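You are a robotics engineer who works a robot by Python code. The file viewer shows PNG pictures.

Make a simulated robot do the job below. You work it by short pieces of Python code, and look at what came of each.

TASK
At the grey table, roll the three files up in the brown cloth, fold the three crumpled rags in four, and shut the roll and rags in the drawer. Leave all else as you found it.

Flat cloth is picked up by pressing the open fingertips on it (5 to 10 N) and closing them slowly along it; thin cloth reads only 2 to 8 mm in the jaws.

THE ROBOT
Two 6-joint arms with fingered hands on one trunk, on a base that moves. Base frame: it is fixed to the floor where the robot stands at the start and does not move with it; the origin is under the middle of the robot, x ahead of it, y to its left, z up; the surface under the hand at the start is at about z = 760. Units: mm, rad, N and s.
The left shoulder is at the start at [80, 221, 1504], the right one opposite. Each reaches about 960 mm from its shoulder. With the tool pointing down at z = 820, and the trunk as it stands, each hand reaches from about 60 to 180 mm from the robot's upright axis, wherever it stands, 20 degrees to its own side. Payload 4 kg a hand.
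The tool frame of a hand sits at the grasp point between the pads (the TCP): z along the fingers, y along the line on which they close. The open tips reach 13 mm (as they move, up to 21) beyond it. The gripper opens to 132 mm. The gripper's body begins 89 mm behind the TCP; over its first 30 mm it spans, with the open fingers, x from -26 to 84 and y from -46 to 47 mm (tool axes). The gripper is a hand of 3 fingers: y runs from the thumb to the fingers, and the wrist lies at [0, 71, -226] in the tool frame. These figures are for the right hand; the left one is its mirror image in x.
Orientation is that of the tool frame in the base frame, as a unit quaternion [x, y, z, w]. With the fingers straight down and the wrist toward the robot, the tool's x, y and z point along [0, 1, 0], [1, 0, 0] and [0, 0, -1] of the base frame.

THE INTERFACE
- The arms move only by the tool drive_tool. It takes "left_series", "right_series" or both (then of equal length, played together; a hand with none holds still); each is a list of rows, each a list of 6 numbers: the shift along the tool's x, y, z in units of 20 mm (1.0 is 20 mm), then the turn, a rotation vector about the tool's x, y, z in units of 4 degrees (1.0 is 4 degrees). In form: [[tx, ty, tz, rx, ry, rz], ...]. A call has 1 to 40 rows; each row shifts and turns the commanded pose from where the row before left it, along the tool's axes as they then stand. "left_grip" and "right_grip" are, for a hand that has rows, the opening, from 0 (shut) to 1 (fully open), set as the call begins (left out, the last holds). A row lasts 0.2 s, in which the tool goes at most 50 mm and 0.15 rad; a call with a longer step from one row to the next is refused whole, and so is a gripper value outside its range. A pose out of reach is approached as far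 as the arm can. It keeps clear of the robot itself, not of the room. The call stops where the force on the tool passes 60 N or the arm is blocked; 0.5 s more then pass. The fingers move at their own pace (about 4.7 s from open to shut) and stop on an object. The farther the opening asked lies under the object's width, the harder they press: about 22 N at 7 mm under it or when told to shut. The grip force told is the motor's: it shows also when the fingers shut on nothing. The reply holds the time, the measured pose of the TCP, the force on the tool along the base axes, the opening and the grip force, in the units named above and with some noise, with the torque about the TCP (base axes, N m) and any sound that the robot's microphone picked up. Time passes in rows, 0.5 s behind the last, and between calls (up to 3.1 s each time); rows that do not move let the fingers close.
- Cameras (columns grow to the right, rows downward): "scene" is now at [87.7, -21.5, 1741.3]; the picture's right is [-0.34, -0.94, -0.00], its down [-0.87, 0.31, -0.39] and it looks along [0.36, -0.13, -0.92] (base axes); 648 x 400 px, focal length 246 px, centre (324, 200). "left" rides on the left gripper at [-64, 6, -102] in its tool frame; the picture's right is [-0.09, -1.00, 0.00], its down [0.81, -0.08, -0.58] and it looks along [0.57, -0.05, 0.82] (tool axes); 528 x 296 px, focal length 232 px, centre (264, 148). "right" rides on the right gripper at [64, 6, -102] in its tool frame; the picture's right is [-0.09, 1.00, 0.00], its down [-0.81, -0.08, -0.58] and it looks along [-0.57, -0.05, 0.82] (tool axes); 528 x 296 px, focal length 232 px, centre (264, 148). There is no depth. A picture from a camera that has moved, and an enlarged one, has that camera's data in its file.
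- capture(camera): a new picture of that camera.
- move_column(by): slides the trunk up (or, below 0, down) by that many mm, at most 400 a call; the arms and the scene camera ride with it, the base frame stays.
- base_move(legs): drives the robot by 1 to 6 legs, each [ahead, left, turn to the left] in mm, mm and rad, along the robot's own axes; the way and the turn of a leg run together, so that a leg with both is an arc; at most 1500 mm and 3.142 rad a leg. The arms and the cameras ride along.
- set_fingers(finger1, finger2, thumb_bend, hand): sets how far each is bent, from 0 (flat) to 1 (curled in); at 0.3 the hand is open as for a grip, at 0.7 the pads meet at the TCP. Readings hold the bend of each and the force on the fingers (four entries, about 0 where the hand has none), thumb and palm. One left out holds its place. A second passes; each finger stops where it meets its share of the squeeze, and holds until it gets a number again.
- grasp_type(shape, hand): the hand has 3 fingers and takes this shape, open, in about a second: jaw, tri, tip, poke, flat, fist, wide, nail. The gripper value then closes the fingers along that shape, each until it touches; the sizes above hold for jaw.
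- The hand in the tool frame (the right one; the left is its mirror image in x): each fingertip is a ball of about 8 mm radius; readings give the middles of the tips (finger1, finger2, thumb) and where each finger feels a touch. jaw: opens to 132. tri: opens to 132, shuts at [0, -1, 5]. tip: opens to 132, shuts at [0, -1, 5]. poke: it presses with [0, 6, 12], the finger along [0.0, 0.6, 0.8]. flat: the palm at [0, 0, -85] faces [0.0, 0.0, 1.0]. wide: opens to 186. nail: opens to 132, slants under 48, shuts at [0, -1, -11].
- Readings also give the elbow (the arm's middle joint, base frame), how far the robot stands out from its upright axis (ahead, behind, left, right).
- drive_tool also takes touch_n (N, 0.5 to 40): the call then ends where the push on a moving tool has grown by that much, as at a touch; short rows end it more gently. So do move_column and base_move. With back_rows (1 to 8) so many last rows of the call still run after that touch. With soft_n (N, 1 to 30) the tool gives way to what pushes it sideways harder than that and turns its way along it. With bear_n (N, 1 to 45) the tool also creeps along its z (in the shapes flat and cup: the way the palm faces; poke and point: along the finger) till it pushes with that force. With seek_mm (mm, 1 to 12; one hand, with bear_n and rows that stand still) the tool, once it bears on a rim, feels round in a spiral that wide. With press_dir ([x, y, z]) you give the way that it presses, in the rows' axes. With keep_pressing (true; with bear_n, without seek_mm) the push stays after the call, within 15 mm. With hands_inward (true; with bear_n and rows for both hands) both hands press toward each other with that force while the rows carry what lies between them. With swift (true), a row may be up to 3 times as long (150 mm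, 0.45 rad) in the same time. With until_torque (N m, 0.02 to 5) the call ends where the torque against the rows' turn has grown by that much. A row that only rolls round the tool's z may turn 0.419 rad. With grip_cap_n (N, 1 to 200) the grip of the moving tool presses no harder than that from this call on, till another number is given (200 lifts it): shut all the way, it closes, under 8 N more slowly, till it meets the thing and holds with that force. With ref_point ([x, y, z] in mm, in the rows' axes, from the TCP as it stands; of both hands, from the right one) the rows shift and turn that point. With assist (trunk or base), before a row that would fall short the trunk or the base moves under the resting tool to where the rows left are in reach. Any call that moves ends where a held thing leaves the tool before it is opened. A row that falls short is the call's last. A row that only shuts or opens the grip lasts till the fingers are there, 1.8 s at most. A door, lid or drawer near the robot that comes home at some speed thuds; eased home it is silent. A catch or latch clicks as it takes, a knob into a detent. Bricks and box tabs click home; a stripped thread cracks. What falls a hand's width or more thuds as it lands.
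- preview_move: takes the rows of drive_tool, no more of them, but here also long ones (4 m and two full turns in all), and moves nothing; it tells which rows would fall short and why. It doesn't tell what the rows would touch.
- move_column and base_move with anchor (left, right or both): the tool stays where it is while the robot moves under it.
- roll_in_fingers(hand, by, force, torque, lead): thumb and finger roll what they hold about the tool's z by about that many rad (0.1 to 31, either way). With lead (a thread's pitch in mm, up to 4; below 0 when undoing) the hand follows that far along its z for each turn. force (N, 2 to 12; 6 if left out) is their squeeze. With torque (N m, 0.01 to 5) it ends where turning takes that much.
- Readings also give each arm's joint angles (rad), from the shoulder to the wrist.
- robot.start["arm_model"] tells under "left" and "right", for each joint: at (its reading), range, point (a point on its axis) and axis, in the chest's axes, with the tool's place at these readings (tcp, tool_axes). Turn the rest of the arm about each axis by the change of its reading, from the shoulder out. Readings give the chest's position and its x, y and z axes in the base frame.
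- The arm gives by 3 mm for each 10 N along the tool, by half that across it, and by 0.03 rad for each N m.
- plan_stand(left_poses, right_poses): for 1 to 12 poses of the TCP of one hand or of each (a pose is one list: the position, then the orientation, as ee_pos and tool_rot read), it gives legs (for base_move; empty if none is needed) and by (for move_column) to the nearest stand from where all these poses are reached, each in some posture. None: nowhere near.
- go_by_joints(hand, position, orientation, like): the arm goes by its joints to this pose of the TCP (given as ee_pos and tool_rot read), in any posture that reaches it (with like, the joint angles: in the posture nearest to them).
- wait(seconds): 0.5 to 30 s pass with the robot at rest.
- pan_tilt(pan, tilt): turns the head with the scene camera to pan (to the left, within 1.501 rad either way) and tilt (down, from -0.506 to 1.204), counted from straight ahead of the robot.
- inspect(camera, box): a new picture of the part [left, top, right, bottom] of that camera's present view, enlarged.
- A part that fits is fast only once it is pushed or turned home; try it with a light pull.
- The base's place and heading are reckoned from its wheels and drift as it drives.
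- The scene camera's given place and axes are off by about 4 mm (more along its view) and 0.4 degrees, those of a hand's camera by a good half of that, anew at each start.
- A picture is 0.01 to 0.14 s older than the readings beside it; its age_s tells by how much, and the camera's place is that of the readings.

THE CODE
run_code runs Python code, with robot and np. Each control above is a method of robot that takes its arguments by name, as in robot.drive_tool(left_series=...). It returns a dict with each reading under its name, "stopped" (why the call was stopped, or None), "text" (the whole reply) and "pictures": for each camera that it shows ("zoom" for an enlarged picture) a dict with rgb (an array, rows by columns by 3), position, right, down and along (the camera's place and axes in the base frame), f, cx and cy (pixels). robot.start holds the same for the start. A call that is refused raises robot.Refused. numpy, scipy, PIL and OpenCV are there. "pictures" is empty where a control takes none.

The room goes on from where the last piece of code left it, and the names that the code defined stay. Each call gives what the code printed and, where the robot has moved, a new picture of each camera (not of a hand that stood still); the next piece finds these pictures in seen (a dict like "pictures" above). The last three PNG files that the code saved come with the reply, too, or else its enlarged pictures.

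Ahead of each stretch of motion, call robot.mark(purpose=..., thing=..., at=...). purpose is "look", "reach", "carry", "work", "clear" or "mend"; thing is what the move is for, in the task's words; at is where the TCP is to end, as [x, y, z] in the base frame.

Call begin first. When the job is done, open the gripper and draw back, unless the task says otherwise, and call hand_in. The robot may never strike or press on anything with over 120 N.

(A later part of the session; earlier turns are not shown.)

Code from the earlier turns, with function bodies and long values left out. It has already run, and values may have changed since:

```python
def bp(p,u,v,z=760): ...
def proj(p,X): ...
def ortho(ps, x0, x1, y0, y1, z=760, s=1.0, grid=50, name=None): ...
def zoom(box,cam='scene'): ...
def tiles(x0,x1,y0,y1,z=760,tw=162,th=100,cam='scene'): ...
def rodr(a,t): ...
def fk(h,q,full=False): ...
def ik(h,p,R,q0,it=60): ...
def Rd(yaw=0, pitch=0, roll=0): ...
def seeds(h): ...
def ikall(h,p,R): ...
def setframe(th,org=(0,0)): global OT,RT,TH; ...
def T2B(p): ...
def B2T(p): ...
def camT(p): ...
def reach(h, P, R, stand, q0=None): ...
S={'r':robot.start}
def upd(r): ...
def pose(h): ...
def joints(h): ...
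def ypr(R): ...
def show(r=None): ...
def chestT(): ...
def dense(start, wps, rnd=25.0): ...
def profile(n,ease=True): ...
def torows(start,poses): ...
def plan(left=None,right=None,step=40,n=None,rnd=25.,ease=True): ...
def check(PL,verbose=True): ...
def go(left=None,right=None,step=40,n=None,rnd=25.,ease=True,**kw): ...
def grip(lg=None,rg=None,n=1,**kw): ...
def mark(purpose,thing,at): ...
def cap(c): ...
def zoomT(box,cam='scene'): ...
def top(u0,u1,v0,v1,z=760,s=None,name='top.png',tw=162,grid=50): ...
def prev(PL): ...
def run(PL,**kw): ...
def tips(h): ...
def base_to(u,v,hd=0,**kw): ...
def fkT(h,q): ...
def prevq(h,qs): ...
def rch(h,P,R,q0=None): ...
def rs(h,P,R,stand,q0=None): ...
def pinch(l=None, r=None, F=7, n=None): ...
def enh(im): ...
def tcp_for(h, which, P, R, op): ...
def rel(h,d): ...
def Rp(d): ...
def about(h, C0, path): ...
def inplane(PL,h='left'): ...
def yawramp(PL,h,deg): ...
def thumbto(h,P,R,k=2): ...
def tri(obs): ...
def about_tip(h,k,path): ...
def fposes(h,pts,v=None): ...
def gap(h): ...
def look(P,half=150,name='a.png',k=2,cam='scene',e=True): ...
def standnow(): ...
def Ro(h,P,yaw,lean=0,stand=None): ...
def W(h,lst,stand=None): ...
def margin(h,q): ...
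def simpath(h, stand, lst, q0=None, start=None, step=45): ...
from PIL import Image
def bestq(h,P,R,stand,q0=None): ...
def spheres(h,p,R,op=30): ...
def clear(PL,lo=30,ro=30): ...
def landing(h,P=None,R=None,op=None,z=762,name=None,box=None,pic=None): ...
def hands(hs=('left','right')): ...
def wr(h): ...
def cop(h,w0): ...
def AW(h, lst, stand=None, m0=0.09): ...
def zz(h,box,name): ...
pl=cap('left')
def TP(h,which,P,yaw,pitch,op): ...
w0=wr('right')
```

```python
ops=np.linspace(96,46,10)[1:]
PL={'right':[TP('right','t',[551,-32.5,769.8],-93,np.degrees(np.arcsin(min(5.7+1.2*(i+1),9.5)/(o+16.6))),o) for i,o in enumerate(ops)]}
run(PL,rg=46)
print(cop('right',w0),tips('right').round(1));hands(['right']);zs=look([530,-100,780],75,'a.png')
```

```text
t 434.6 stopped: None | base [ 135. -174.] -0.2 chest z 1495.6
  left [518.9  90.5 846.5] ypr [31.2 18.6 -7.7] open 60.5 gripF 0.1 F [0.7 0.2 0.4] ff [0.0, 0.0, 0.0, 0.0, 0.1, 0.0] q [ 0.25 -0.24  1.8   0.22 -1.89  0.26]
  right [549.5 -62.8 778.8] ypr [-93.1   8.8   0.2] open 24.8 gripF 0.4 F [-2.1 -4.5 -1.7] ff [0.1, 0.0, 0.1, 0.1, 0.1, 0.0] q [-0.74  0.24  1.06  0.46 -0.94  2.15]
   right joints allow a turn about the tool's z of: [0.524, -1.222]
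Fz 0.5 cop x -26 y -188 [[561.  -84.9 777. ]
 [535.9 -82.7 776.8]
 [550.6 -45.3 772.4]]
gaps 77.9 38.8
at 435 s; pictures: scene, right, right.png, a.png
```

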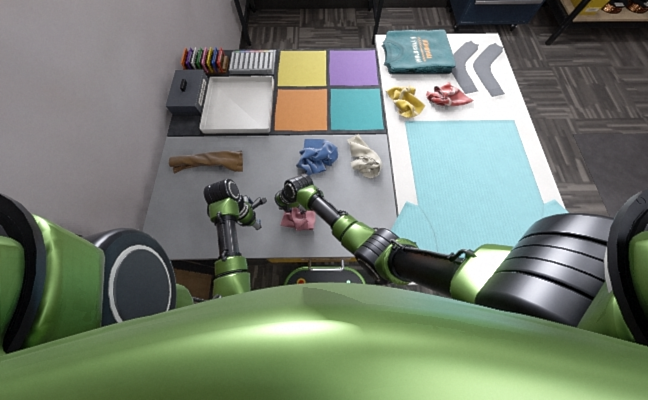

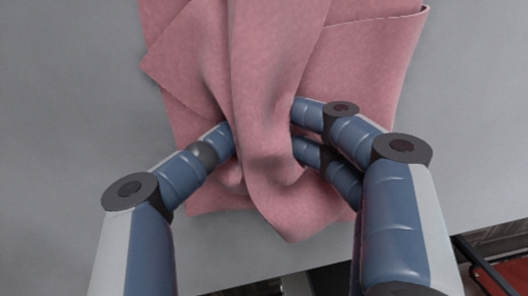

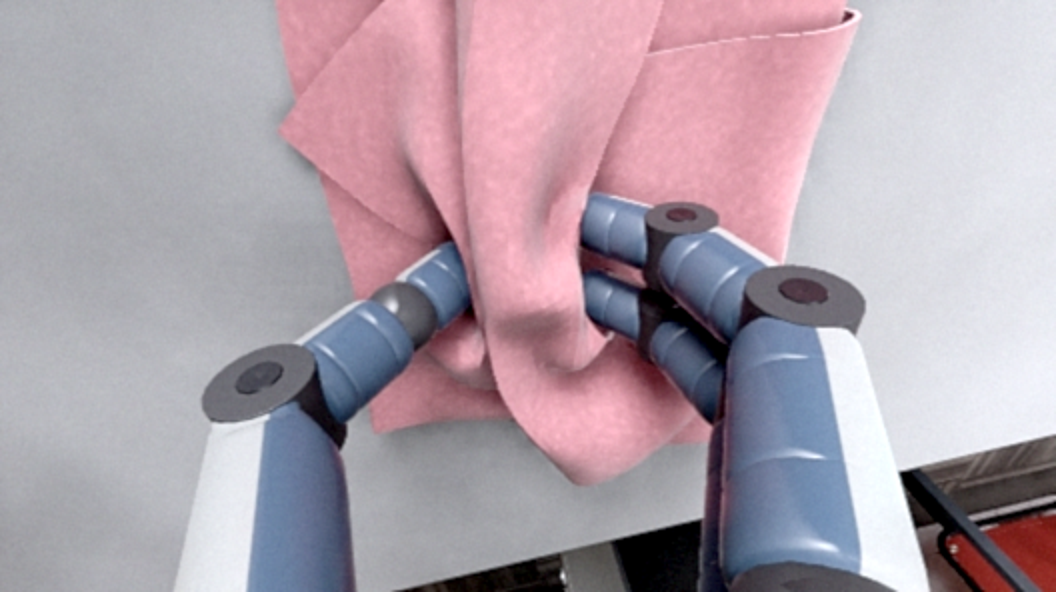

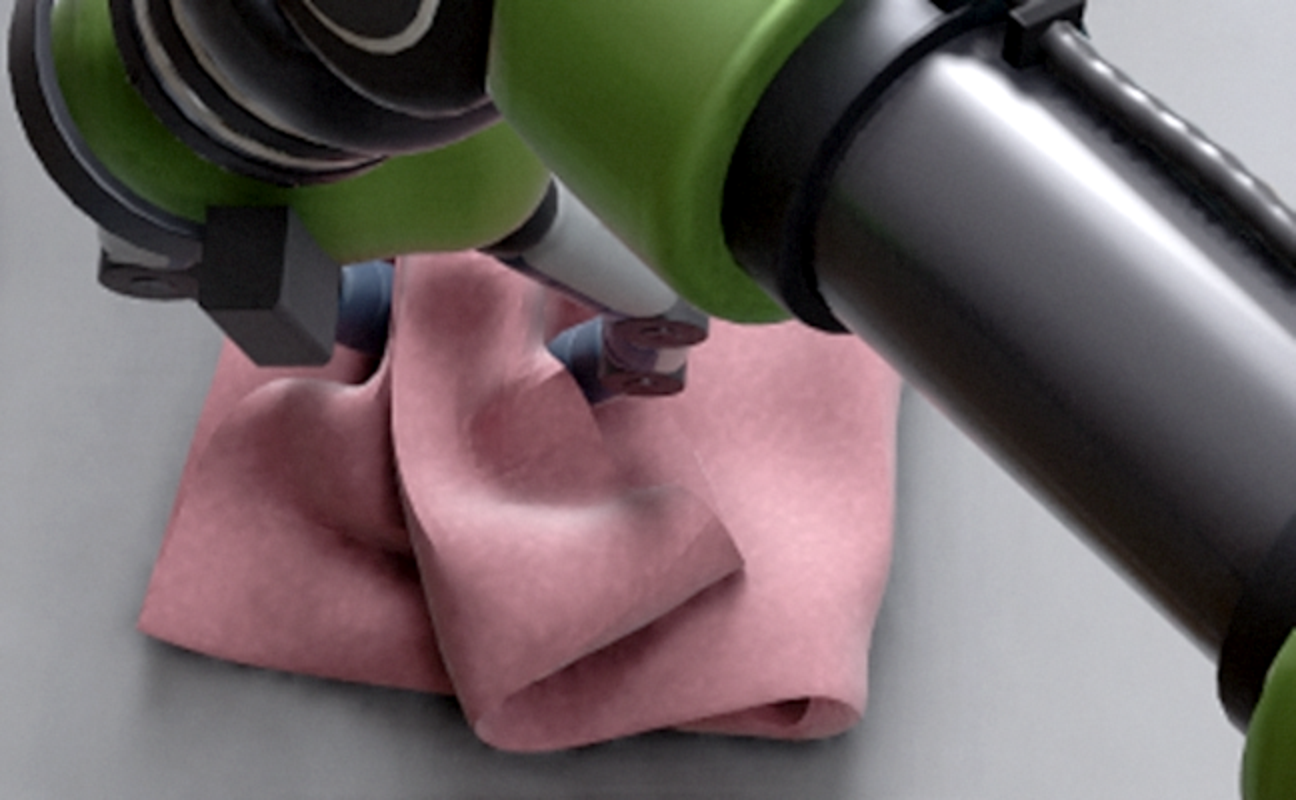

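```python
r=upd(robot.wait(seconds=0.5));show();print(tips('right').round(1));hands(['right']);zs=look([530,-80,780],75,'a.png')
```

```text
t 435.2 stopped: None | base [ 135. -174.] -0.2 chest z 1495.6
  left [518.8  90.6 846.4] ypr [31.2 18.6 -7.7] open 60.5 gripF 0.1 F [0.6 0.  0.1] ff [0.0, 0.0, 0.0, 0.1, 0.1, 0.0] q [ 0.25 -0.24  1.8   0.22 -1.89  0.26]
  right [549.3 -63.6 778.7] ypr [-93.1   8.7   0.3] open 25.2 gripF 1.1 F [-2.  -3.8  0.1] ff [0.1, 0.1, 0.0, 0.1, 0.1, 0.0] q [-0.74  0.24  1.07  0.46 -0.95  2.15]
[[560.9 -85.7 776.9]
 [536.1 -84.4 776.8]
 [551.2 -44.1 772.3]]
gaps 77.9 41.2
at 435 s; pictures: scene, right.png, a.png
```

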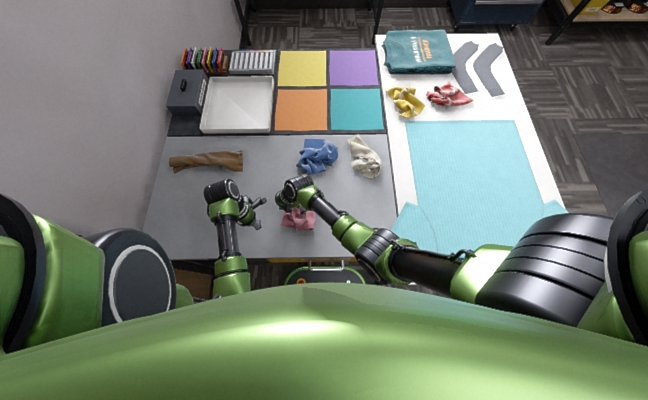

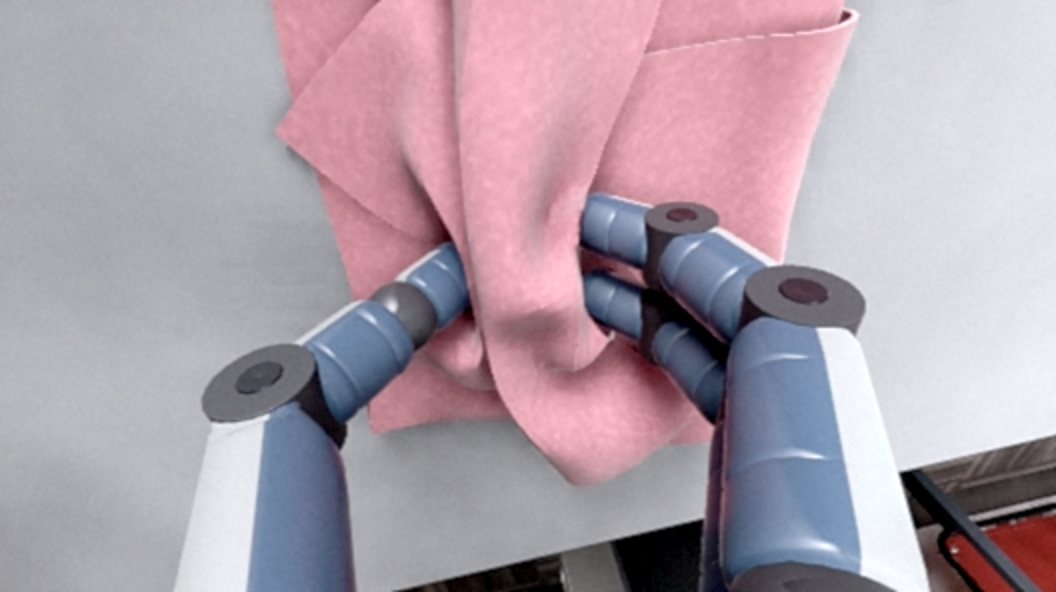

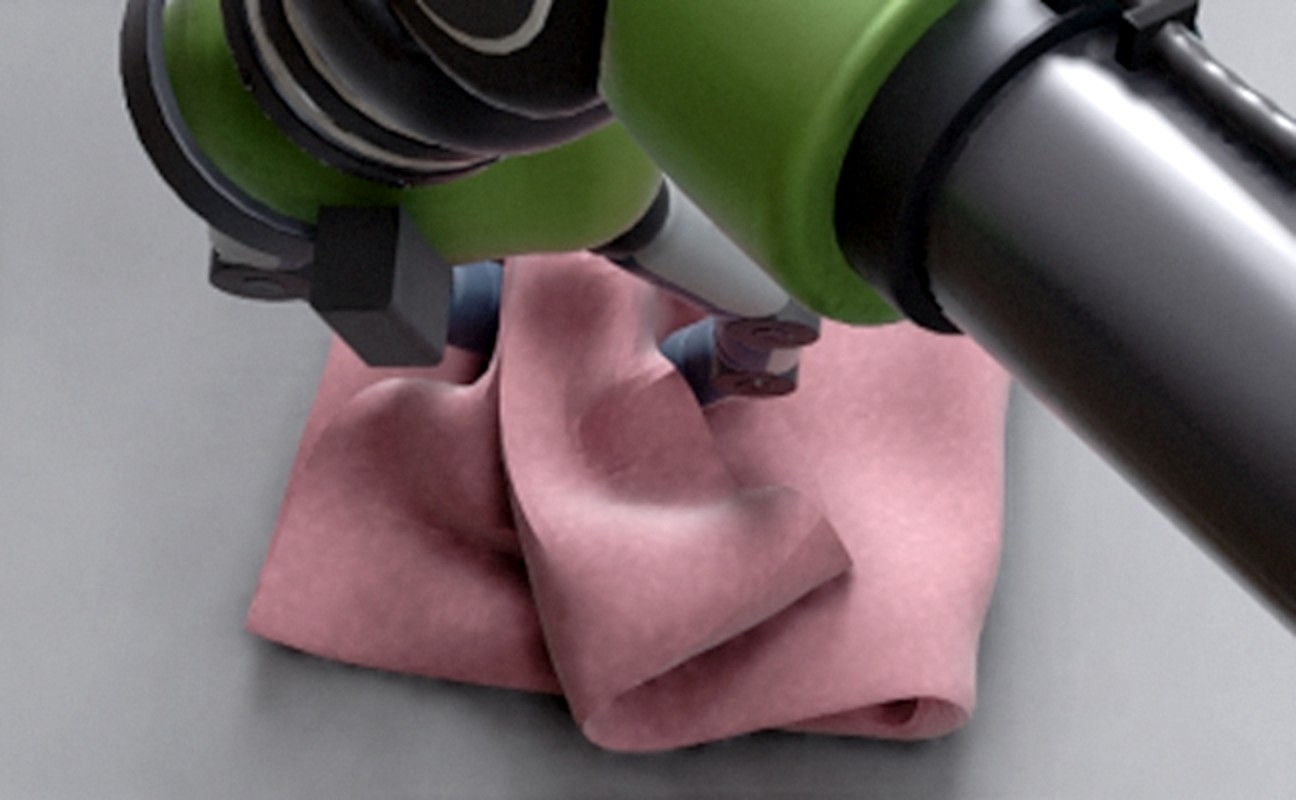

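```python
mark('work','pink rag',[550,20,800])
go(right=[TP('right','f',[548,-85,777],-93,5,54)],n=2,ease=False,rg=54)
print(tips('right').round(1))
go(right=[TP('right','f',[548,-78,783],-93,-12,54),TP('right','f',[547,-58,792],-93,-20,54),TP('right','f',[547,-30,788],-93,-22,54),TP('right','f',[547,-5,784],-93,-22,54)],step=16,rnd=10)
print(tips('right').round(1));hands(['right']);zs=look([540,-80,780],85,'a.png')
```

```text
t 436.1 stopped: None | base [ 135. -174.] -0.2 chest z 1495.6
  left [518.9  90.4 846.5] ypr [31.2 18.6 -7.7] open 60.5 gripF 0.0 F [0.4 0.1 0.1] ff [0.0, 0.0, 0.1, 0.0, 0.1, 0.1] q [ 0.25 -0.24  1.8   0.22 -1.89  0.26]
  right [550.  -49.7 778.8] ypr [-93.    5.2  -0.4] open 56.3 gripF 0.1 F [-2.2 -4.4 -0.7] ff [0.0, 0.1, 0.0, 0.0, 0.0, 0.0] q [-0.74  0.25  1.04  0.54 -0.91  2.1 ]
   right joints allow a turn about the tool's z of: [0.524, -1.222]
[[560.3 -86.  777.1]
 [536.6 -84.3 777.4]
 [551.6 -12.  771.2]]
t 439.6 stopped: None | base [ 135. -174.] -0.2 chest z 1495.6
  left [518.9  90.7 846.4] ypr [31.2 18.6 -7.7] open 60.5 gripF 0.0 F [ 0.1  1.  -0.1] ff [0.0, 0.0, 0.0, 0.0, 0.0, 0.1] q [ 0.25 -0.24  1.8   0.22 -1.89  0.26]
  right [548.   25.7 801. ] ypr [-92.9 -21.9   0.2] open 53.1 gripF 0.0 F [-2.1 -4.  -2.2] ff [0.0, 0.0, 0.0, 0.0, 0.1, 0.1] q [-0.71  0.21  1.02  1.22 -0.75  1.57]
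   right joints allow a turn about the tool's z of: [0.524, -2.793]
[[558.3  -4.5 783.1]
 [535.   -4.4 783.5]
 [550.3  59.9 810.8]]
gaps 77.9 70.0
at 440 s; pictures: scene, right, right.png, a.png
```

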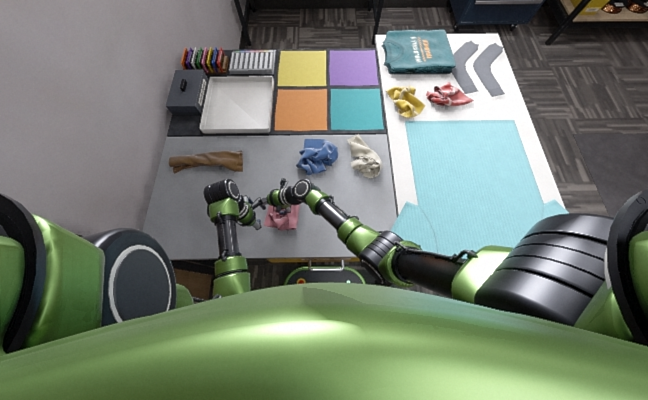

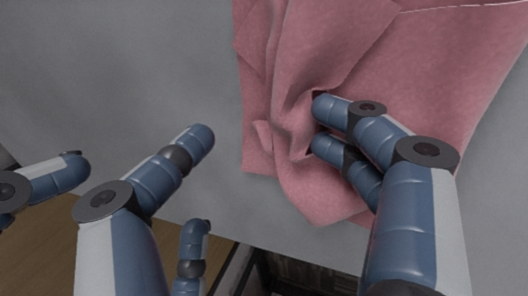

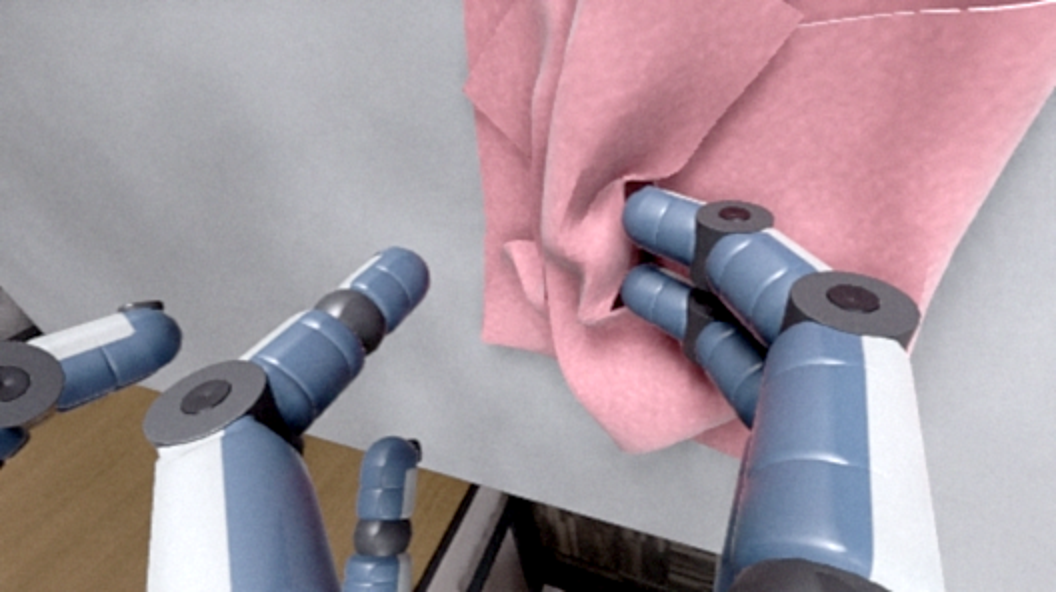

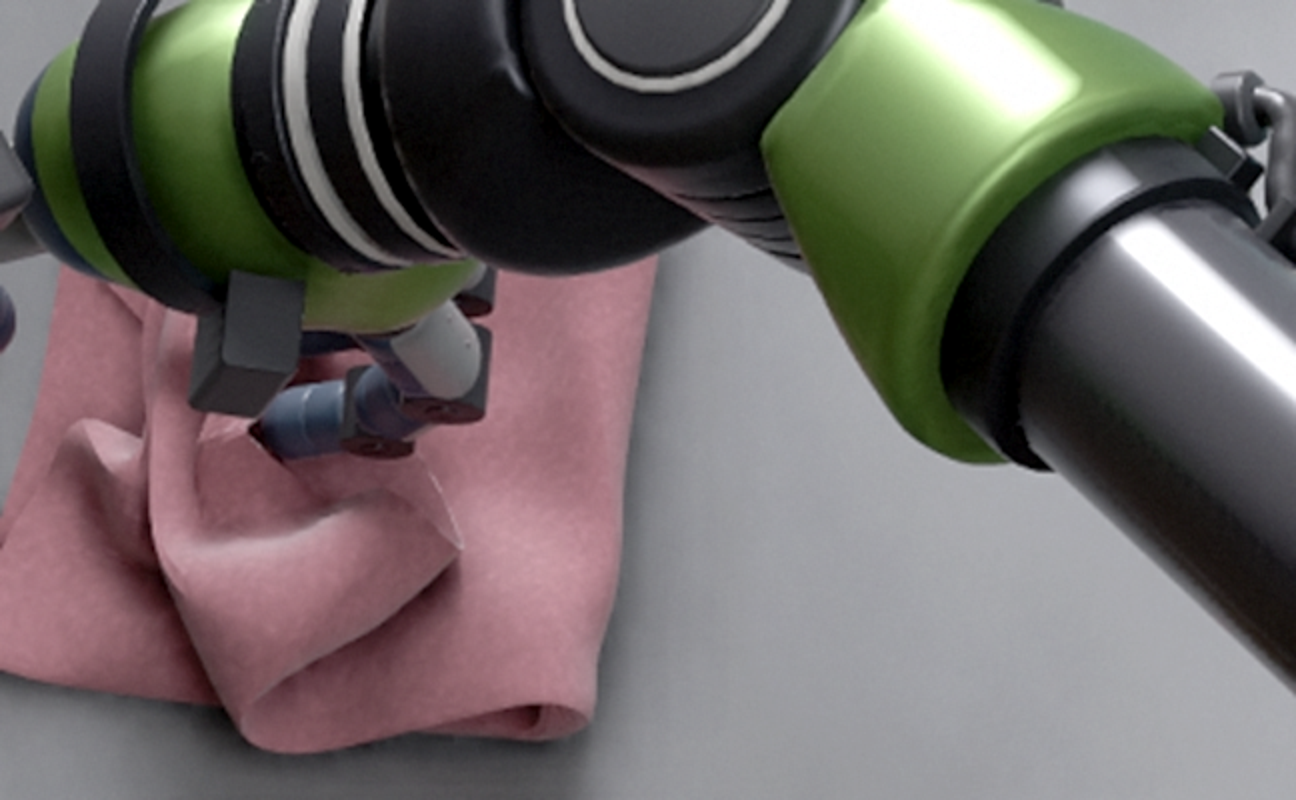

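```python
mark('mend','pink rag',[545,-110,840])
PL=plan(right=[TP('right','f',[547,-22,788],-93,-20,54),([545,-40,825],Rd(-92,-15)),([540,-125,835],Rd(-90,-12))],step=30,rnd=12)
print(clear(PL,60,54))
run(PL)
hands(['right']);_=top(440,660,-150,90,name='top.png',tw=81)
pl=cap('left')
```

```text
[ 3 12 28 49 67 84 94]
t 441.5 stopped: None | base [ 135. -174.] -0.2 chest z 1495.6
  left [519.   90.3 846.5] ypr [31.2 18.6 -7.7] open 60.5 gripF 0.0 F [0.3 0.6 0.2] ff [0.1, 0.1, 0.0, 0.0, 0.0, 0.0] q [ 0.25 -0.24  1.8   0.22 -1.89  0.26]
  right [ 540.7 -124.6  835.3] ypr [-89.8 -12.2   0. ] open 53.1 gripF 0.1 F [-2.2 -3.2 -1.9] ff [0.0, 0.0, 0.0, 0.1, 0.0, 0.0] q [-0.46 -0.04  1.49  0.9  -1.14  1.76]
   right joints allow a turn about the tool's z of: [0.873, -1.745]
gaps 77.9 70.0
at 441 s; pictures: scene, right, right.png, top.png
```

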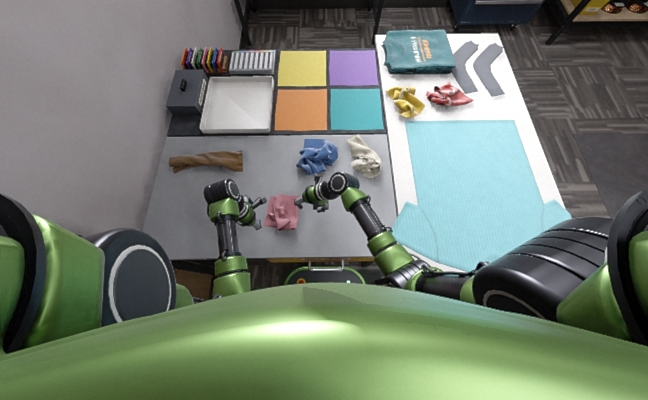

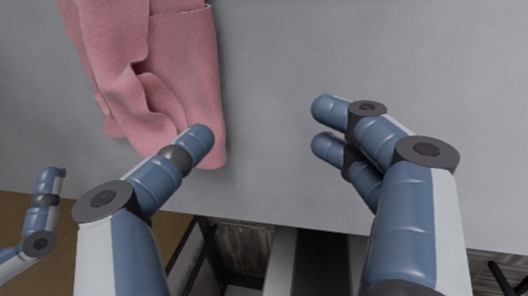

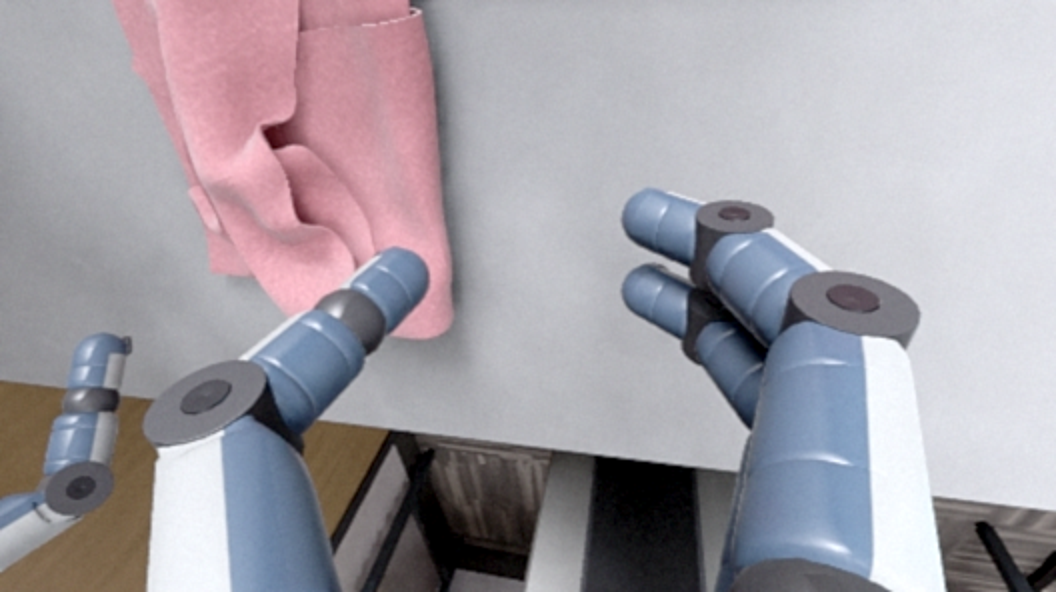

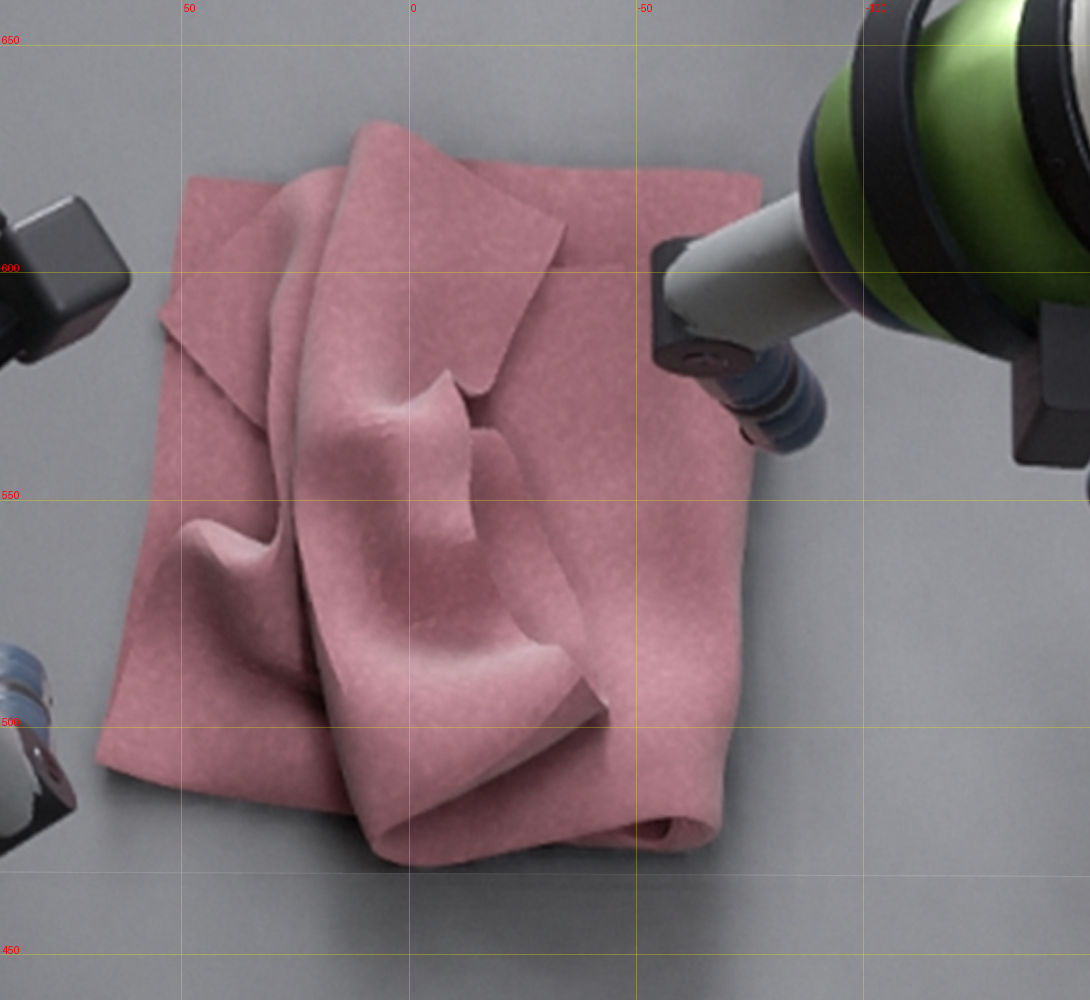

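```python
mark('mend','pink rag',[505,-42,800])
PL=plan(left=[([512,40,845],Ro('left',[512,40,845],60,6)),TP('left','t',[502,-60,805],84,11,22)],right=AW('right',[(530,-290,860,-80,3)]),step=36,rnd=20)
print(clear(PL,40,54))
run(PL,lg=22,hold=1)
print(tips('left').round(1),gap('left'))
pl=landing('left',z=778)
_=ortho([pl],450,600,-100,60,778,5.5,20,'top2.png');Image.fromarray(enh(np.array(Image.open('top2.png')))).save('top2.png')
```

```text
r (530, -290, 860, -80) lean 3.0 m 0.23 | 
[ 96 102 112 122 134 145 144 137 132 123 117 113]
t 444.4 stopped: None | base [ 135. -174.] -0.2 chest z 1495.6
  left [505.2 -42.9 813.6] ypr [84.4 11.  -0.1] open 21.6 gripF 0.0 F [0.8 1.  1.9] ff [0.0, 0.1, 0.0, 0.0, 0.0, 0.0] q [-0.2  -0.21  1.68  0.51 -1.43  1.61]
  right [ 529.6 -290.3  860.2] ypr [-80.1  -0.6   2.9] open 53.1 gripF 0.0 F [-1.6 -3.2 -2.1] ff [0.0, 0.0, 0.0, 0.0, 0.0, 0.0] q [-0.11 -0.17  1.75  0.71 -1.58  1.5 ]
   left joints allow a turn about the tool's z of: [1.047, -1.047] | right joints allow a turn about the tool's z of: [1.222, -0.698]
[[518.9 -24.3 812.5]
 [495.3 -22.2 813.1]
 [503.2 -61.3 806.3]] 38.8
at 444 s; pictures: scene, right, left, left.png, top2.png
```

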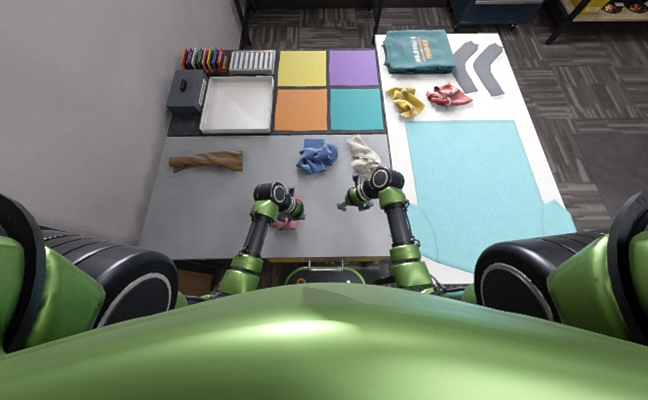

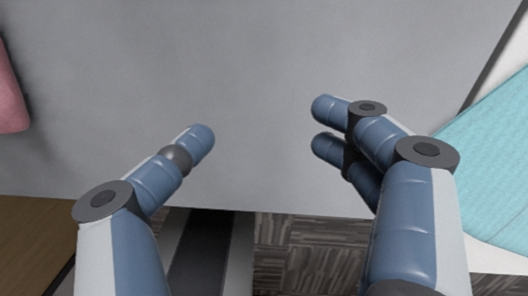

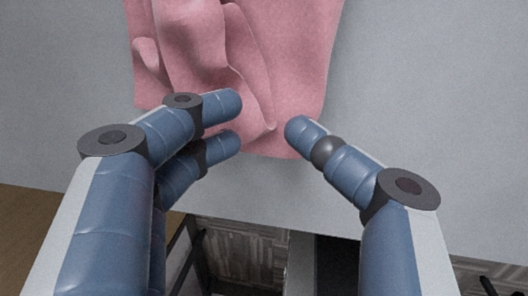

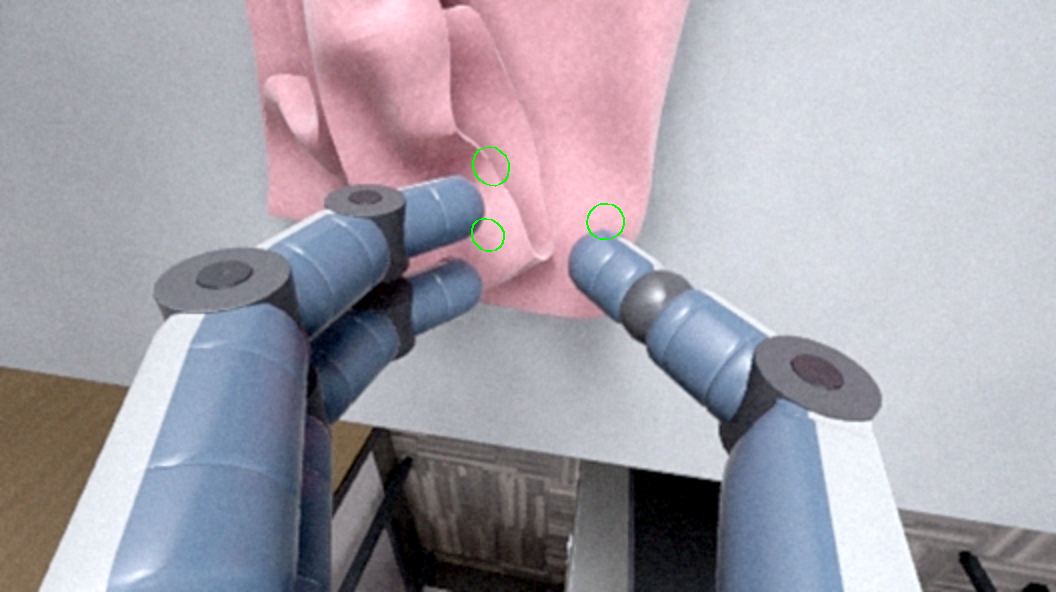

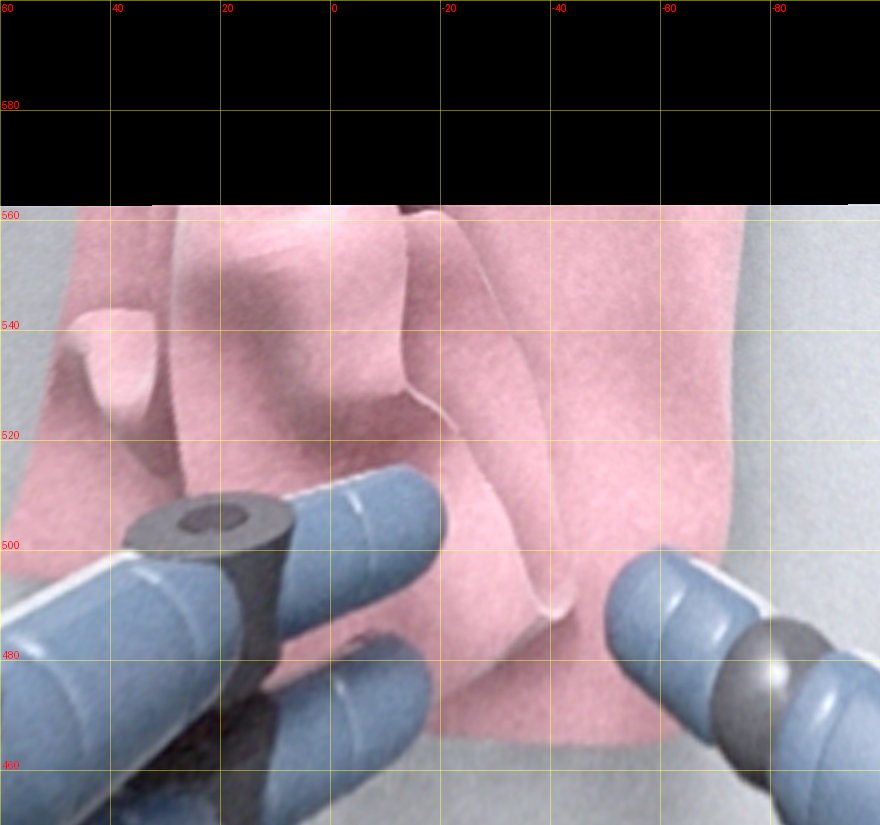

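```python
mark('mend','pink rag',[505,-41,781])
go(left=[TP('left','t',[502,-58,782],84,10,22)],step=12)
w0=wr('left')
go(left=[TP('left','t',[502,-58,771.5],84,9,22)],n=3,hold=1)
print(cop('left',w0),tips('left').round(1))
hands(['left'])
```

```text
t 445.2 stopped: None | base [ 135. -174.] -0.2 chest z 1495.6
  left [504.  -39.4 790.3] ypr [84.  10.1  0. ] open 21.6 gripF 0.1 F [0.9 1.3 1.6] ff [0.0, 0.1, 0.0, 0.1, 0.1, 0.1] q [-0.18 -0.2   1.6   0.53 -1.39  1.55]
  right [ 529.9 -290.2  860.3] ypr [-80.1  -0.6   2.8] open 53.1 gripF 0.1 F [-1.5 -3.5 -2.1] ff [0.0, 0.0, 0.1, 0.0, 0.1, 0.0] q [-0.12 -0.17  1.75  0.71 -1.58  1.5 ]
   left joints allow a turn about the tool's z of: [1.222, -1.047]
t 446.3 stopped: None | base [ 135. -174.] -0.2 chest z 1495.7
  left [504.  -40.1 780.3] ypr [84.   9.2 -0. ] open 21.8 gripF 0.1 F [0.5 1.2 5.1] ff [0.1, 0.0, 0.0, 0.0, 0.0, 0.0] q [-0.16 -0.19  1.56  0.55 -1.36  1.52]
  right [ 529.6 -290.4  860.2] ypr [-80.1  -0.6   2.8] open 53.1 gripF 0.0 F [-1.6 -3.4 -2. ] ff [0.1, 0.0, 0.1, 0.0, 0.0, 0.0] q [-0.12 -0.17  1.75  0.71 -1.58  1.5 ]
   left joints allow a turn about the tool's z of: [1.396, -1.047]
Fz 3.5 cop x -8 y -12 [[517.8 -21.6 778.5]
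 [494.3 -19.4 779.2]
 [502.2 -58.4 773. ]]
gaps 38.5 70.0
at 446 s; pictures: scene, left, left.png
```

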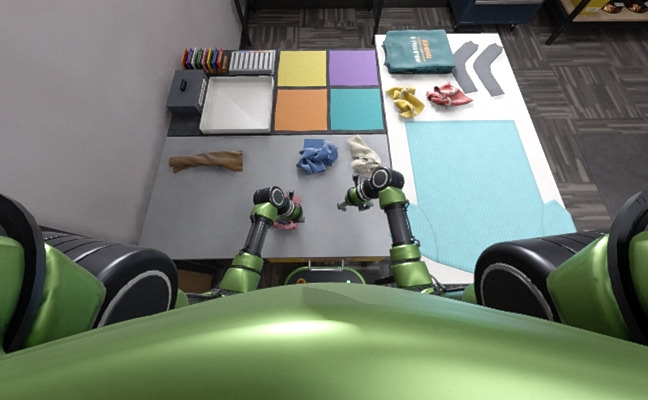

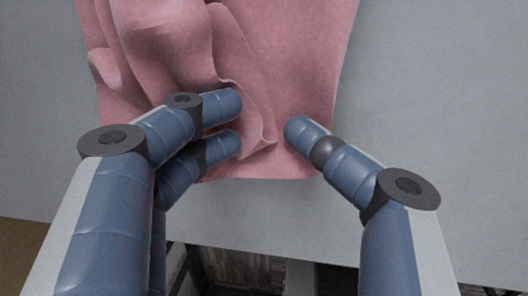

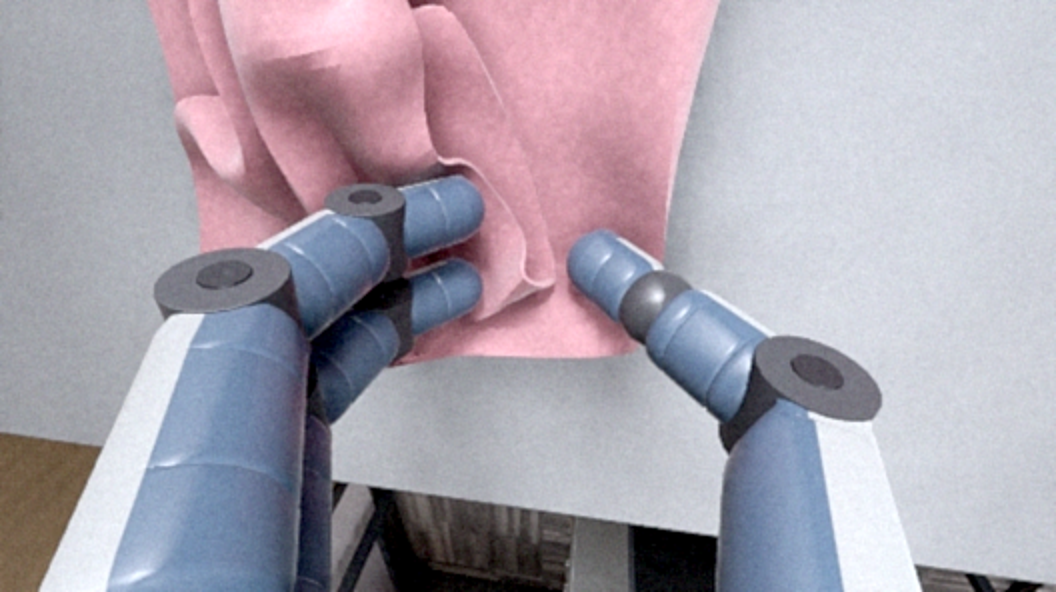

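```python
r=upd(robot.set_fingers(finger1=0.25,finger2=0.25,hand='left'));show();print(tips('left').round(1))
r=upd(robot.wait(seconds=1.2));print(cop('left',w0),S['r']['left_bend'],tips('left').round(1))
hands(['left']);_=top(440,660,-150,90,name='top.png',tw=81)
```

```text
t 447.7 stopped: None | base [ 135. -174.] -0.2 chest z 1495.6
  left [504.1 -40.2 780. ] ypr [84.   9.2 -0. ] open 75.0 gripF 0.1 F [0.9 0.7 4.5] ff [0.0, 0.0, 0.0, 0.0, 0.1, 0.0] q [-0.16 -0.19  1.56  0.55 -1.36  1.52]
  right [ 529.8 -290.4  860.2] ypr [-80.1  -0.6   2.8] open 53.1 gripF 0.0 F [-1.8 -3.5 -3. ] ff [0.0, 0.0, 0.1, 0.0, 0.1, 0.0] q [-0.12 -0.17  1.75  0.71 -1.58  1.5 ]
[[523.   27.8 786.3]
 [500.5  29.3 785.2]
 [502.2 -57.9 774.2]]
Fz 3.0 cop x 25 y 4 [0.25, 0.25, 0.63] [[524.5  36.7 789.8]
 [500.1  39.7 790.2]
 [502.3 -57.8 774.2]]
gaps 97.8 70.0
at 449 s; pictures: scene, left, left.png, top.png
```

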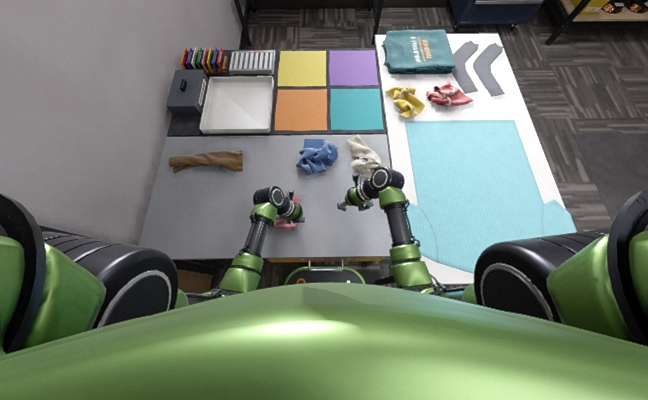

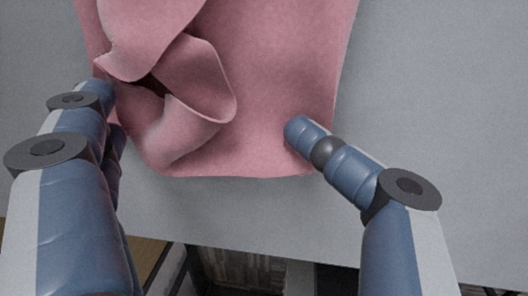

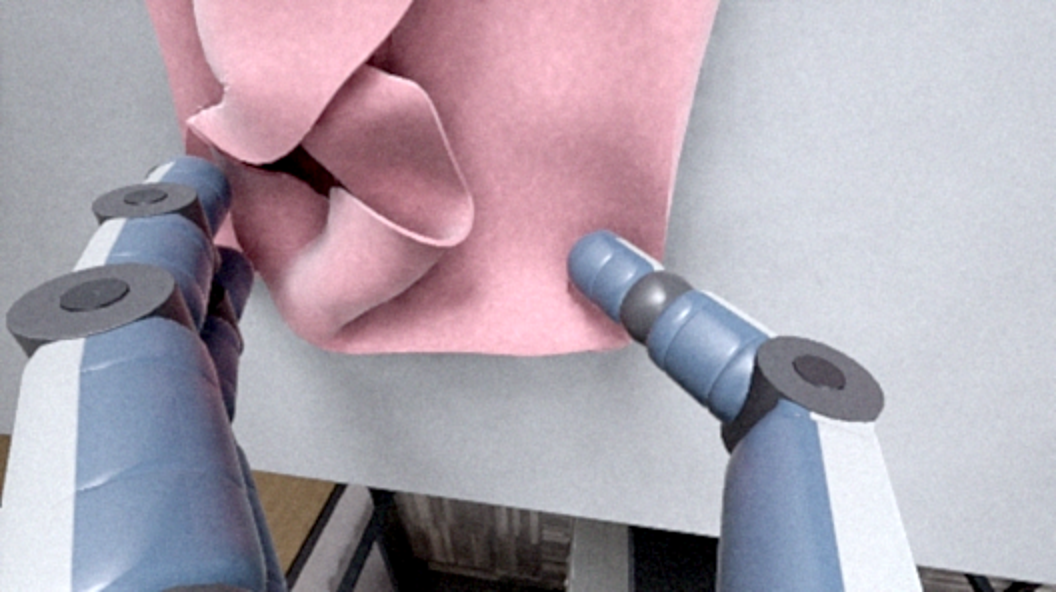

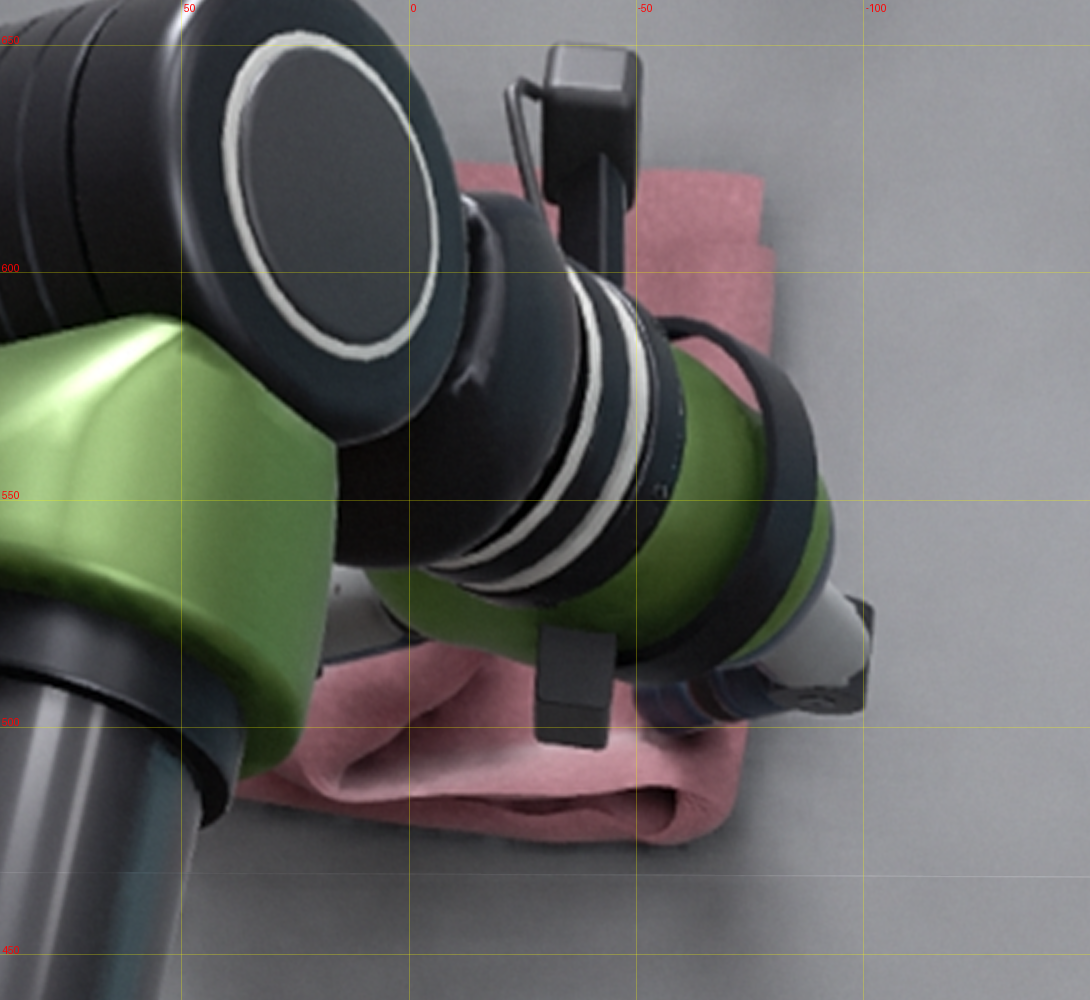

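```python
mark('mend','pink rag',[540,-54,820])
PL=plan(left=[([504,-42,835],Rd(84,9))]+AW('left',[(515,170,880,50,8)]),right=[([532,-240,858],Rd(-84,-2)),([538,-140,850],Rd(-90,-3)),([540,-56,822],Rd(-93,-4))],step=40,rnd=20)
print(clear(PL,80,48))
run(PL,lg=60,rg=48,hold=1)
pr=landing('right',z=770)
_=ortho([pr],450,610,-110,70,770,5.5,20,'top2.png');Image.fromarray(enh(np.array(Image.open('top2.png')))).save('top2.png')
zs=look([540,-10,780],75,'a.png')
```

```text
l (515, 170, 880, 50) lean 24.0 m 0.12 | 
[108  82  72  78  86  95 106 111 113]
t 452.0 stopped: None | base [ 135. -174.] -0.2 chest z 1495.6
  left [515.5 170.8 877.9] ypr [ 51.9  21.2 -11.6] open 59.6 gripF 0.1 F [1.  0.4 0.5] ff [0.1, 0.1, 0.1, 0.0, 0.0, 0.1] q [ 0.52 -0.24  1.89  0.28 -1.89  0.34]
  right [539.8 -55.9 821. ] ypr [-92.8  -3.9   0.1] open 48.7 gripF 0.0 F [-1.2 -4.  -1.8] ff [0.1, 0.0, 0.0, 0.1, 0.0, 0.1] q [-0.68  0.1   1.33  0.67 -0.98  2.04]
   left joints allow a turn about the tool's z of: [2.967, -1.396] | right joints allow a turn about the tool's z of: [0.524, -5.411]
at 452 s; pictures: scene, right, left, right.png, top2.png, a.png
```

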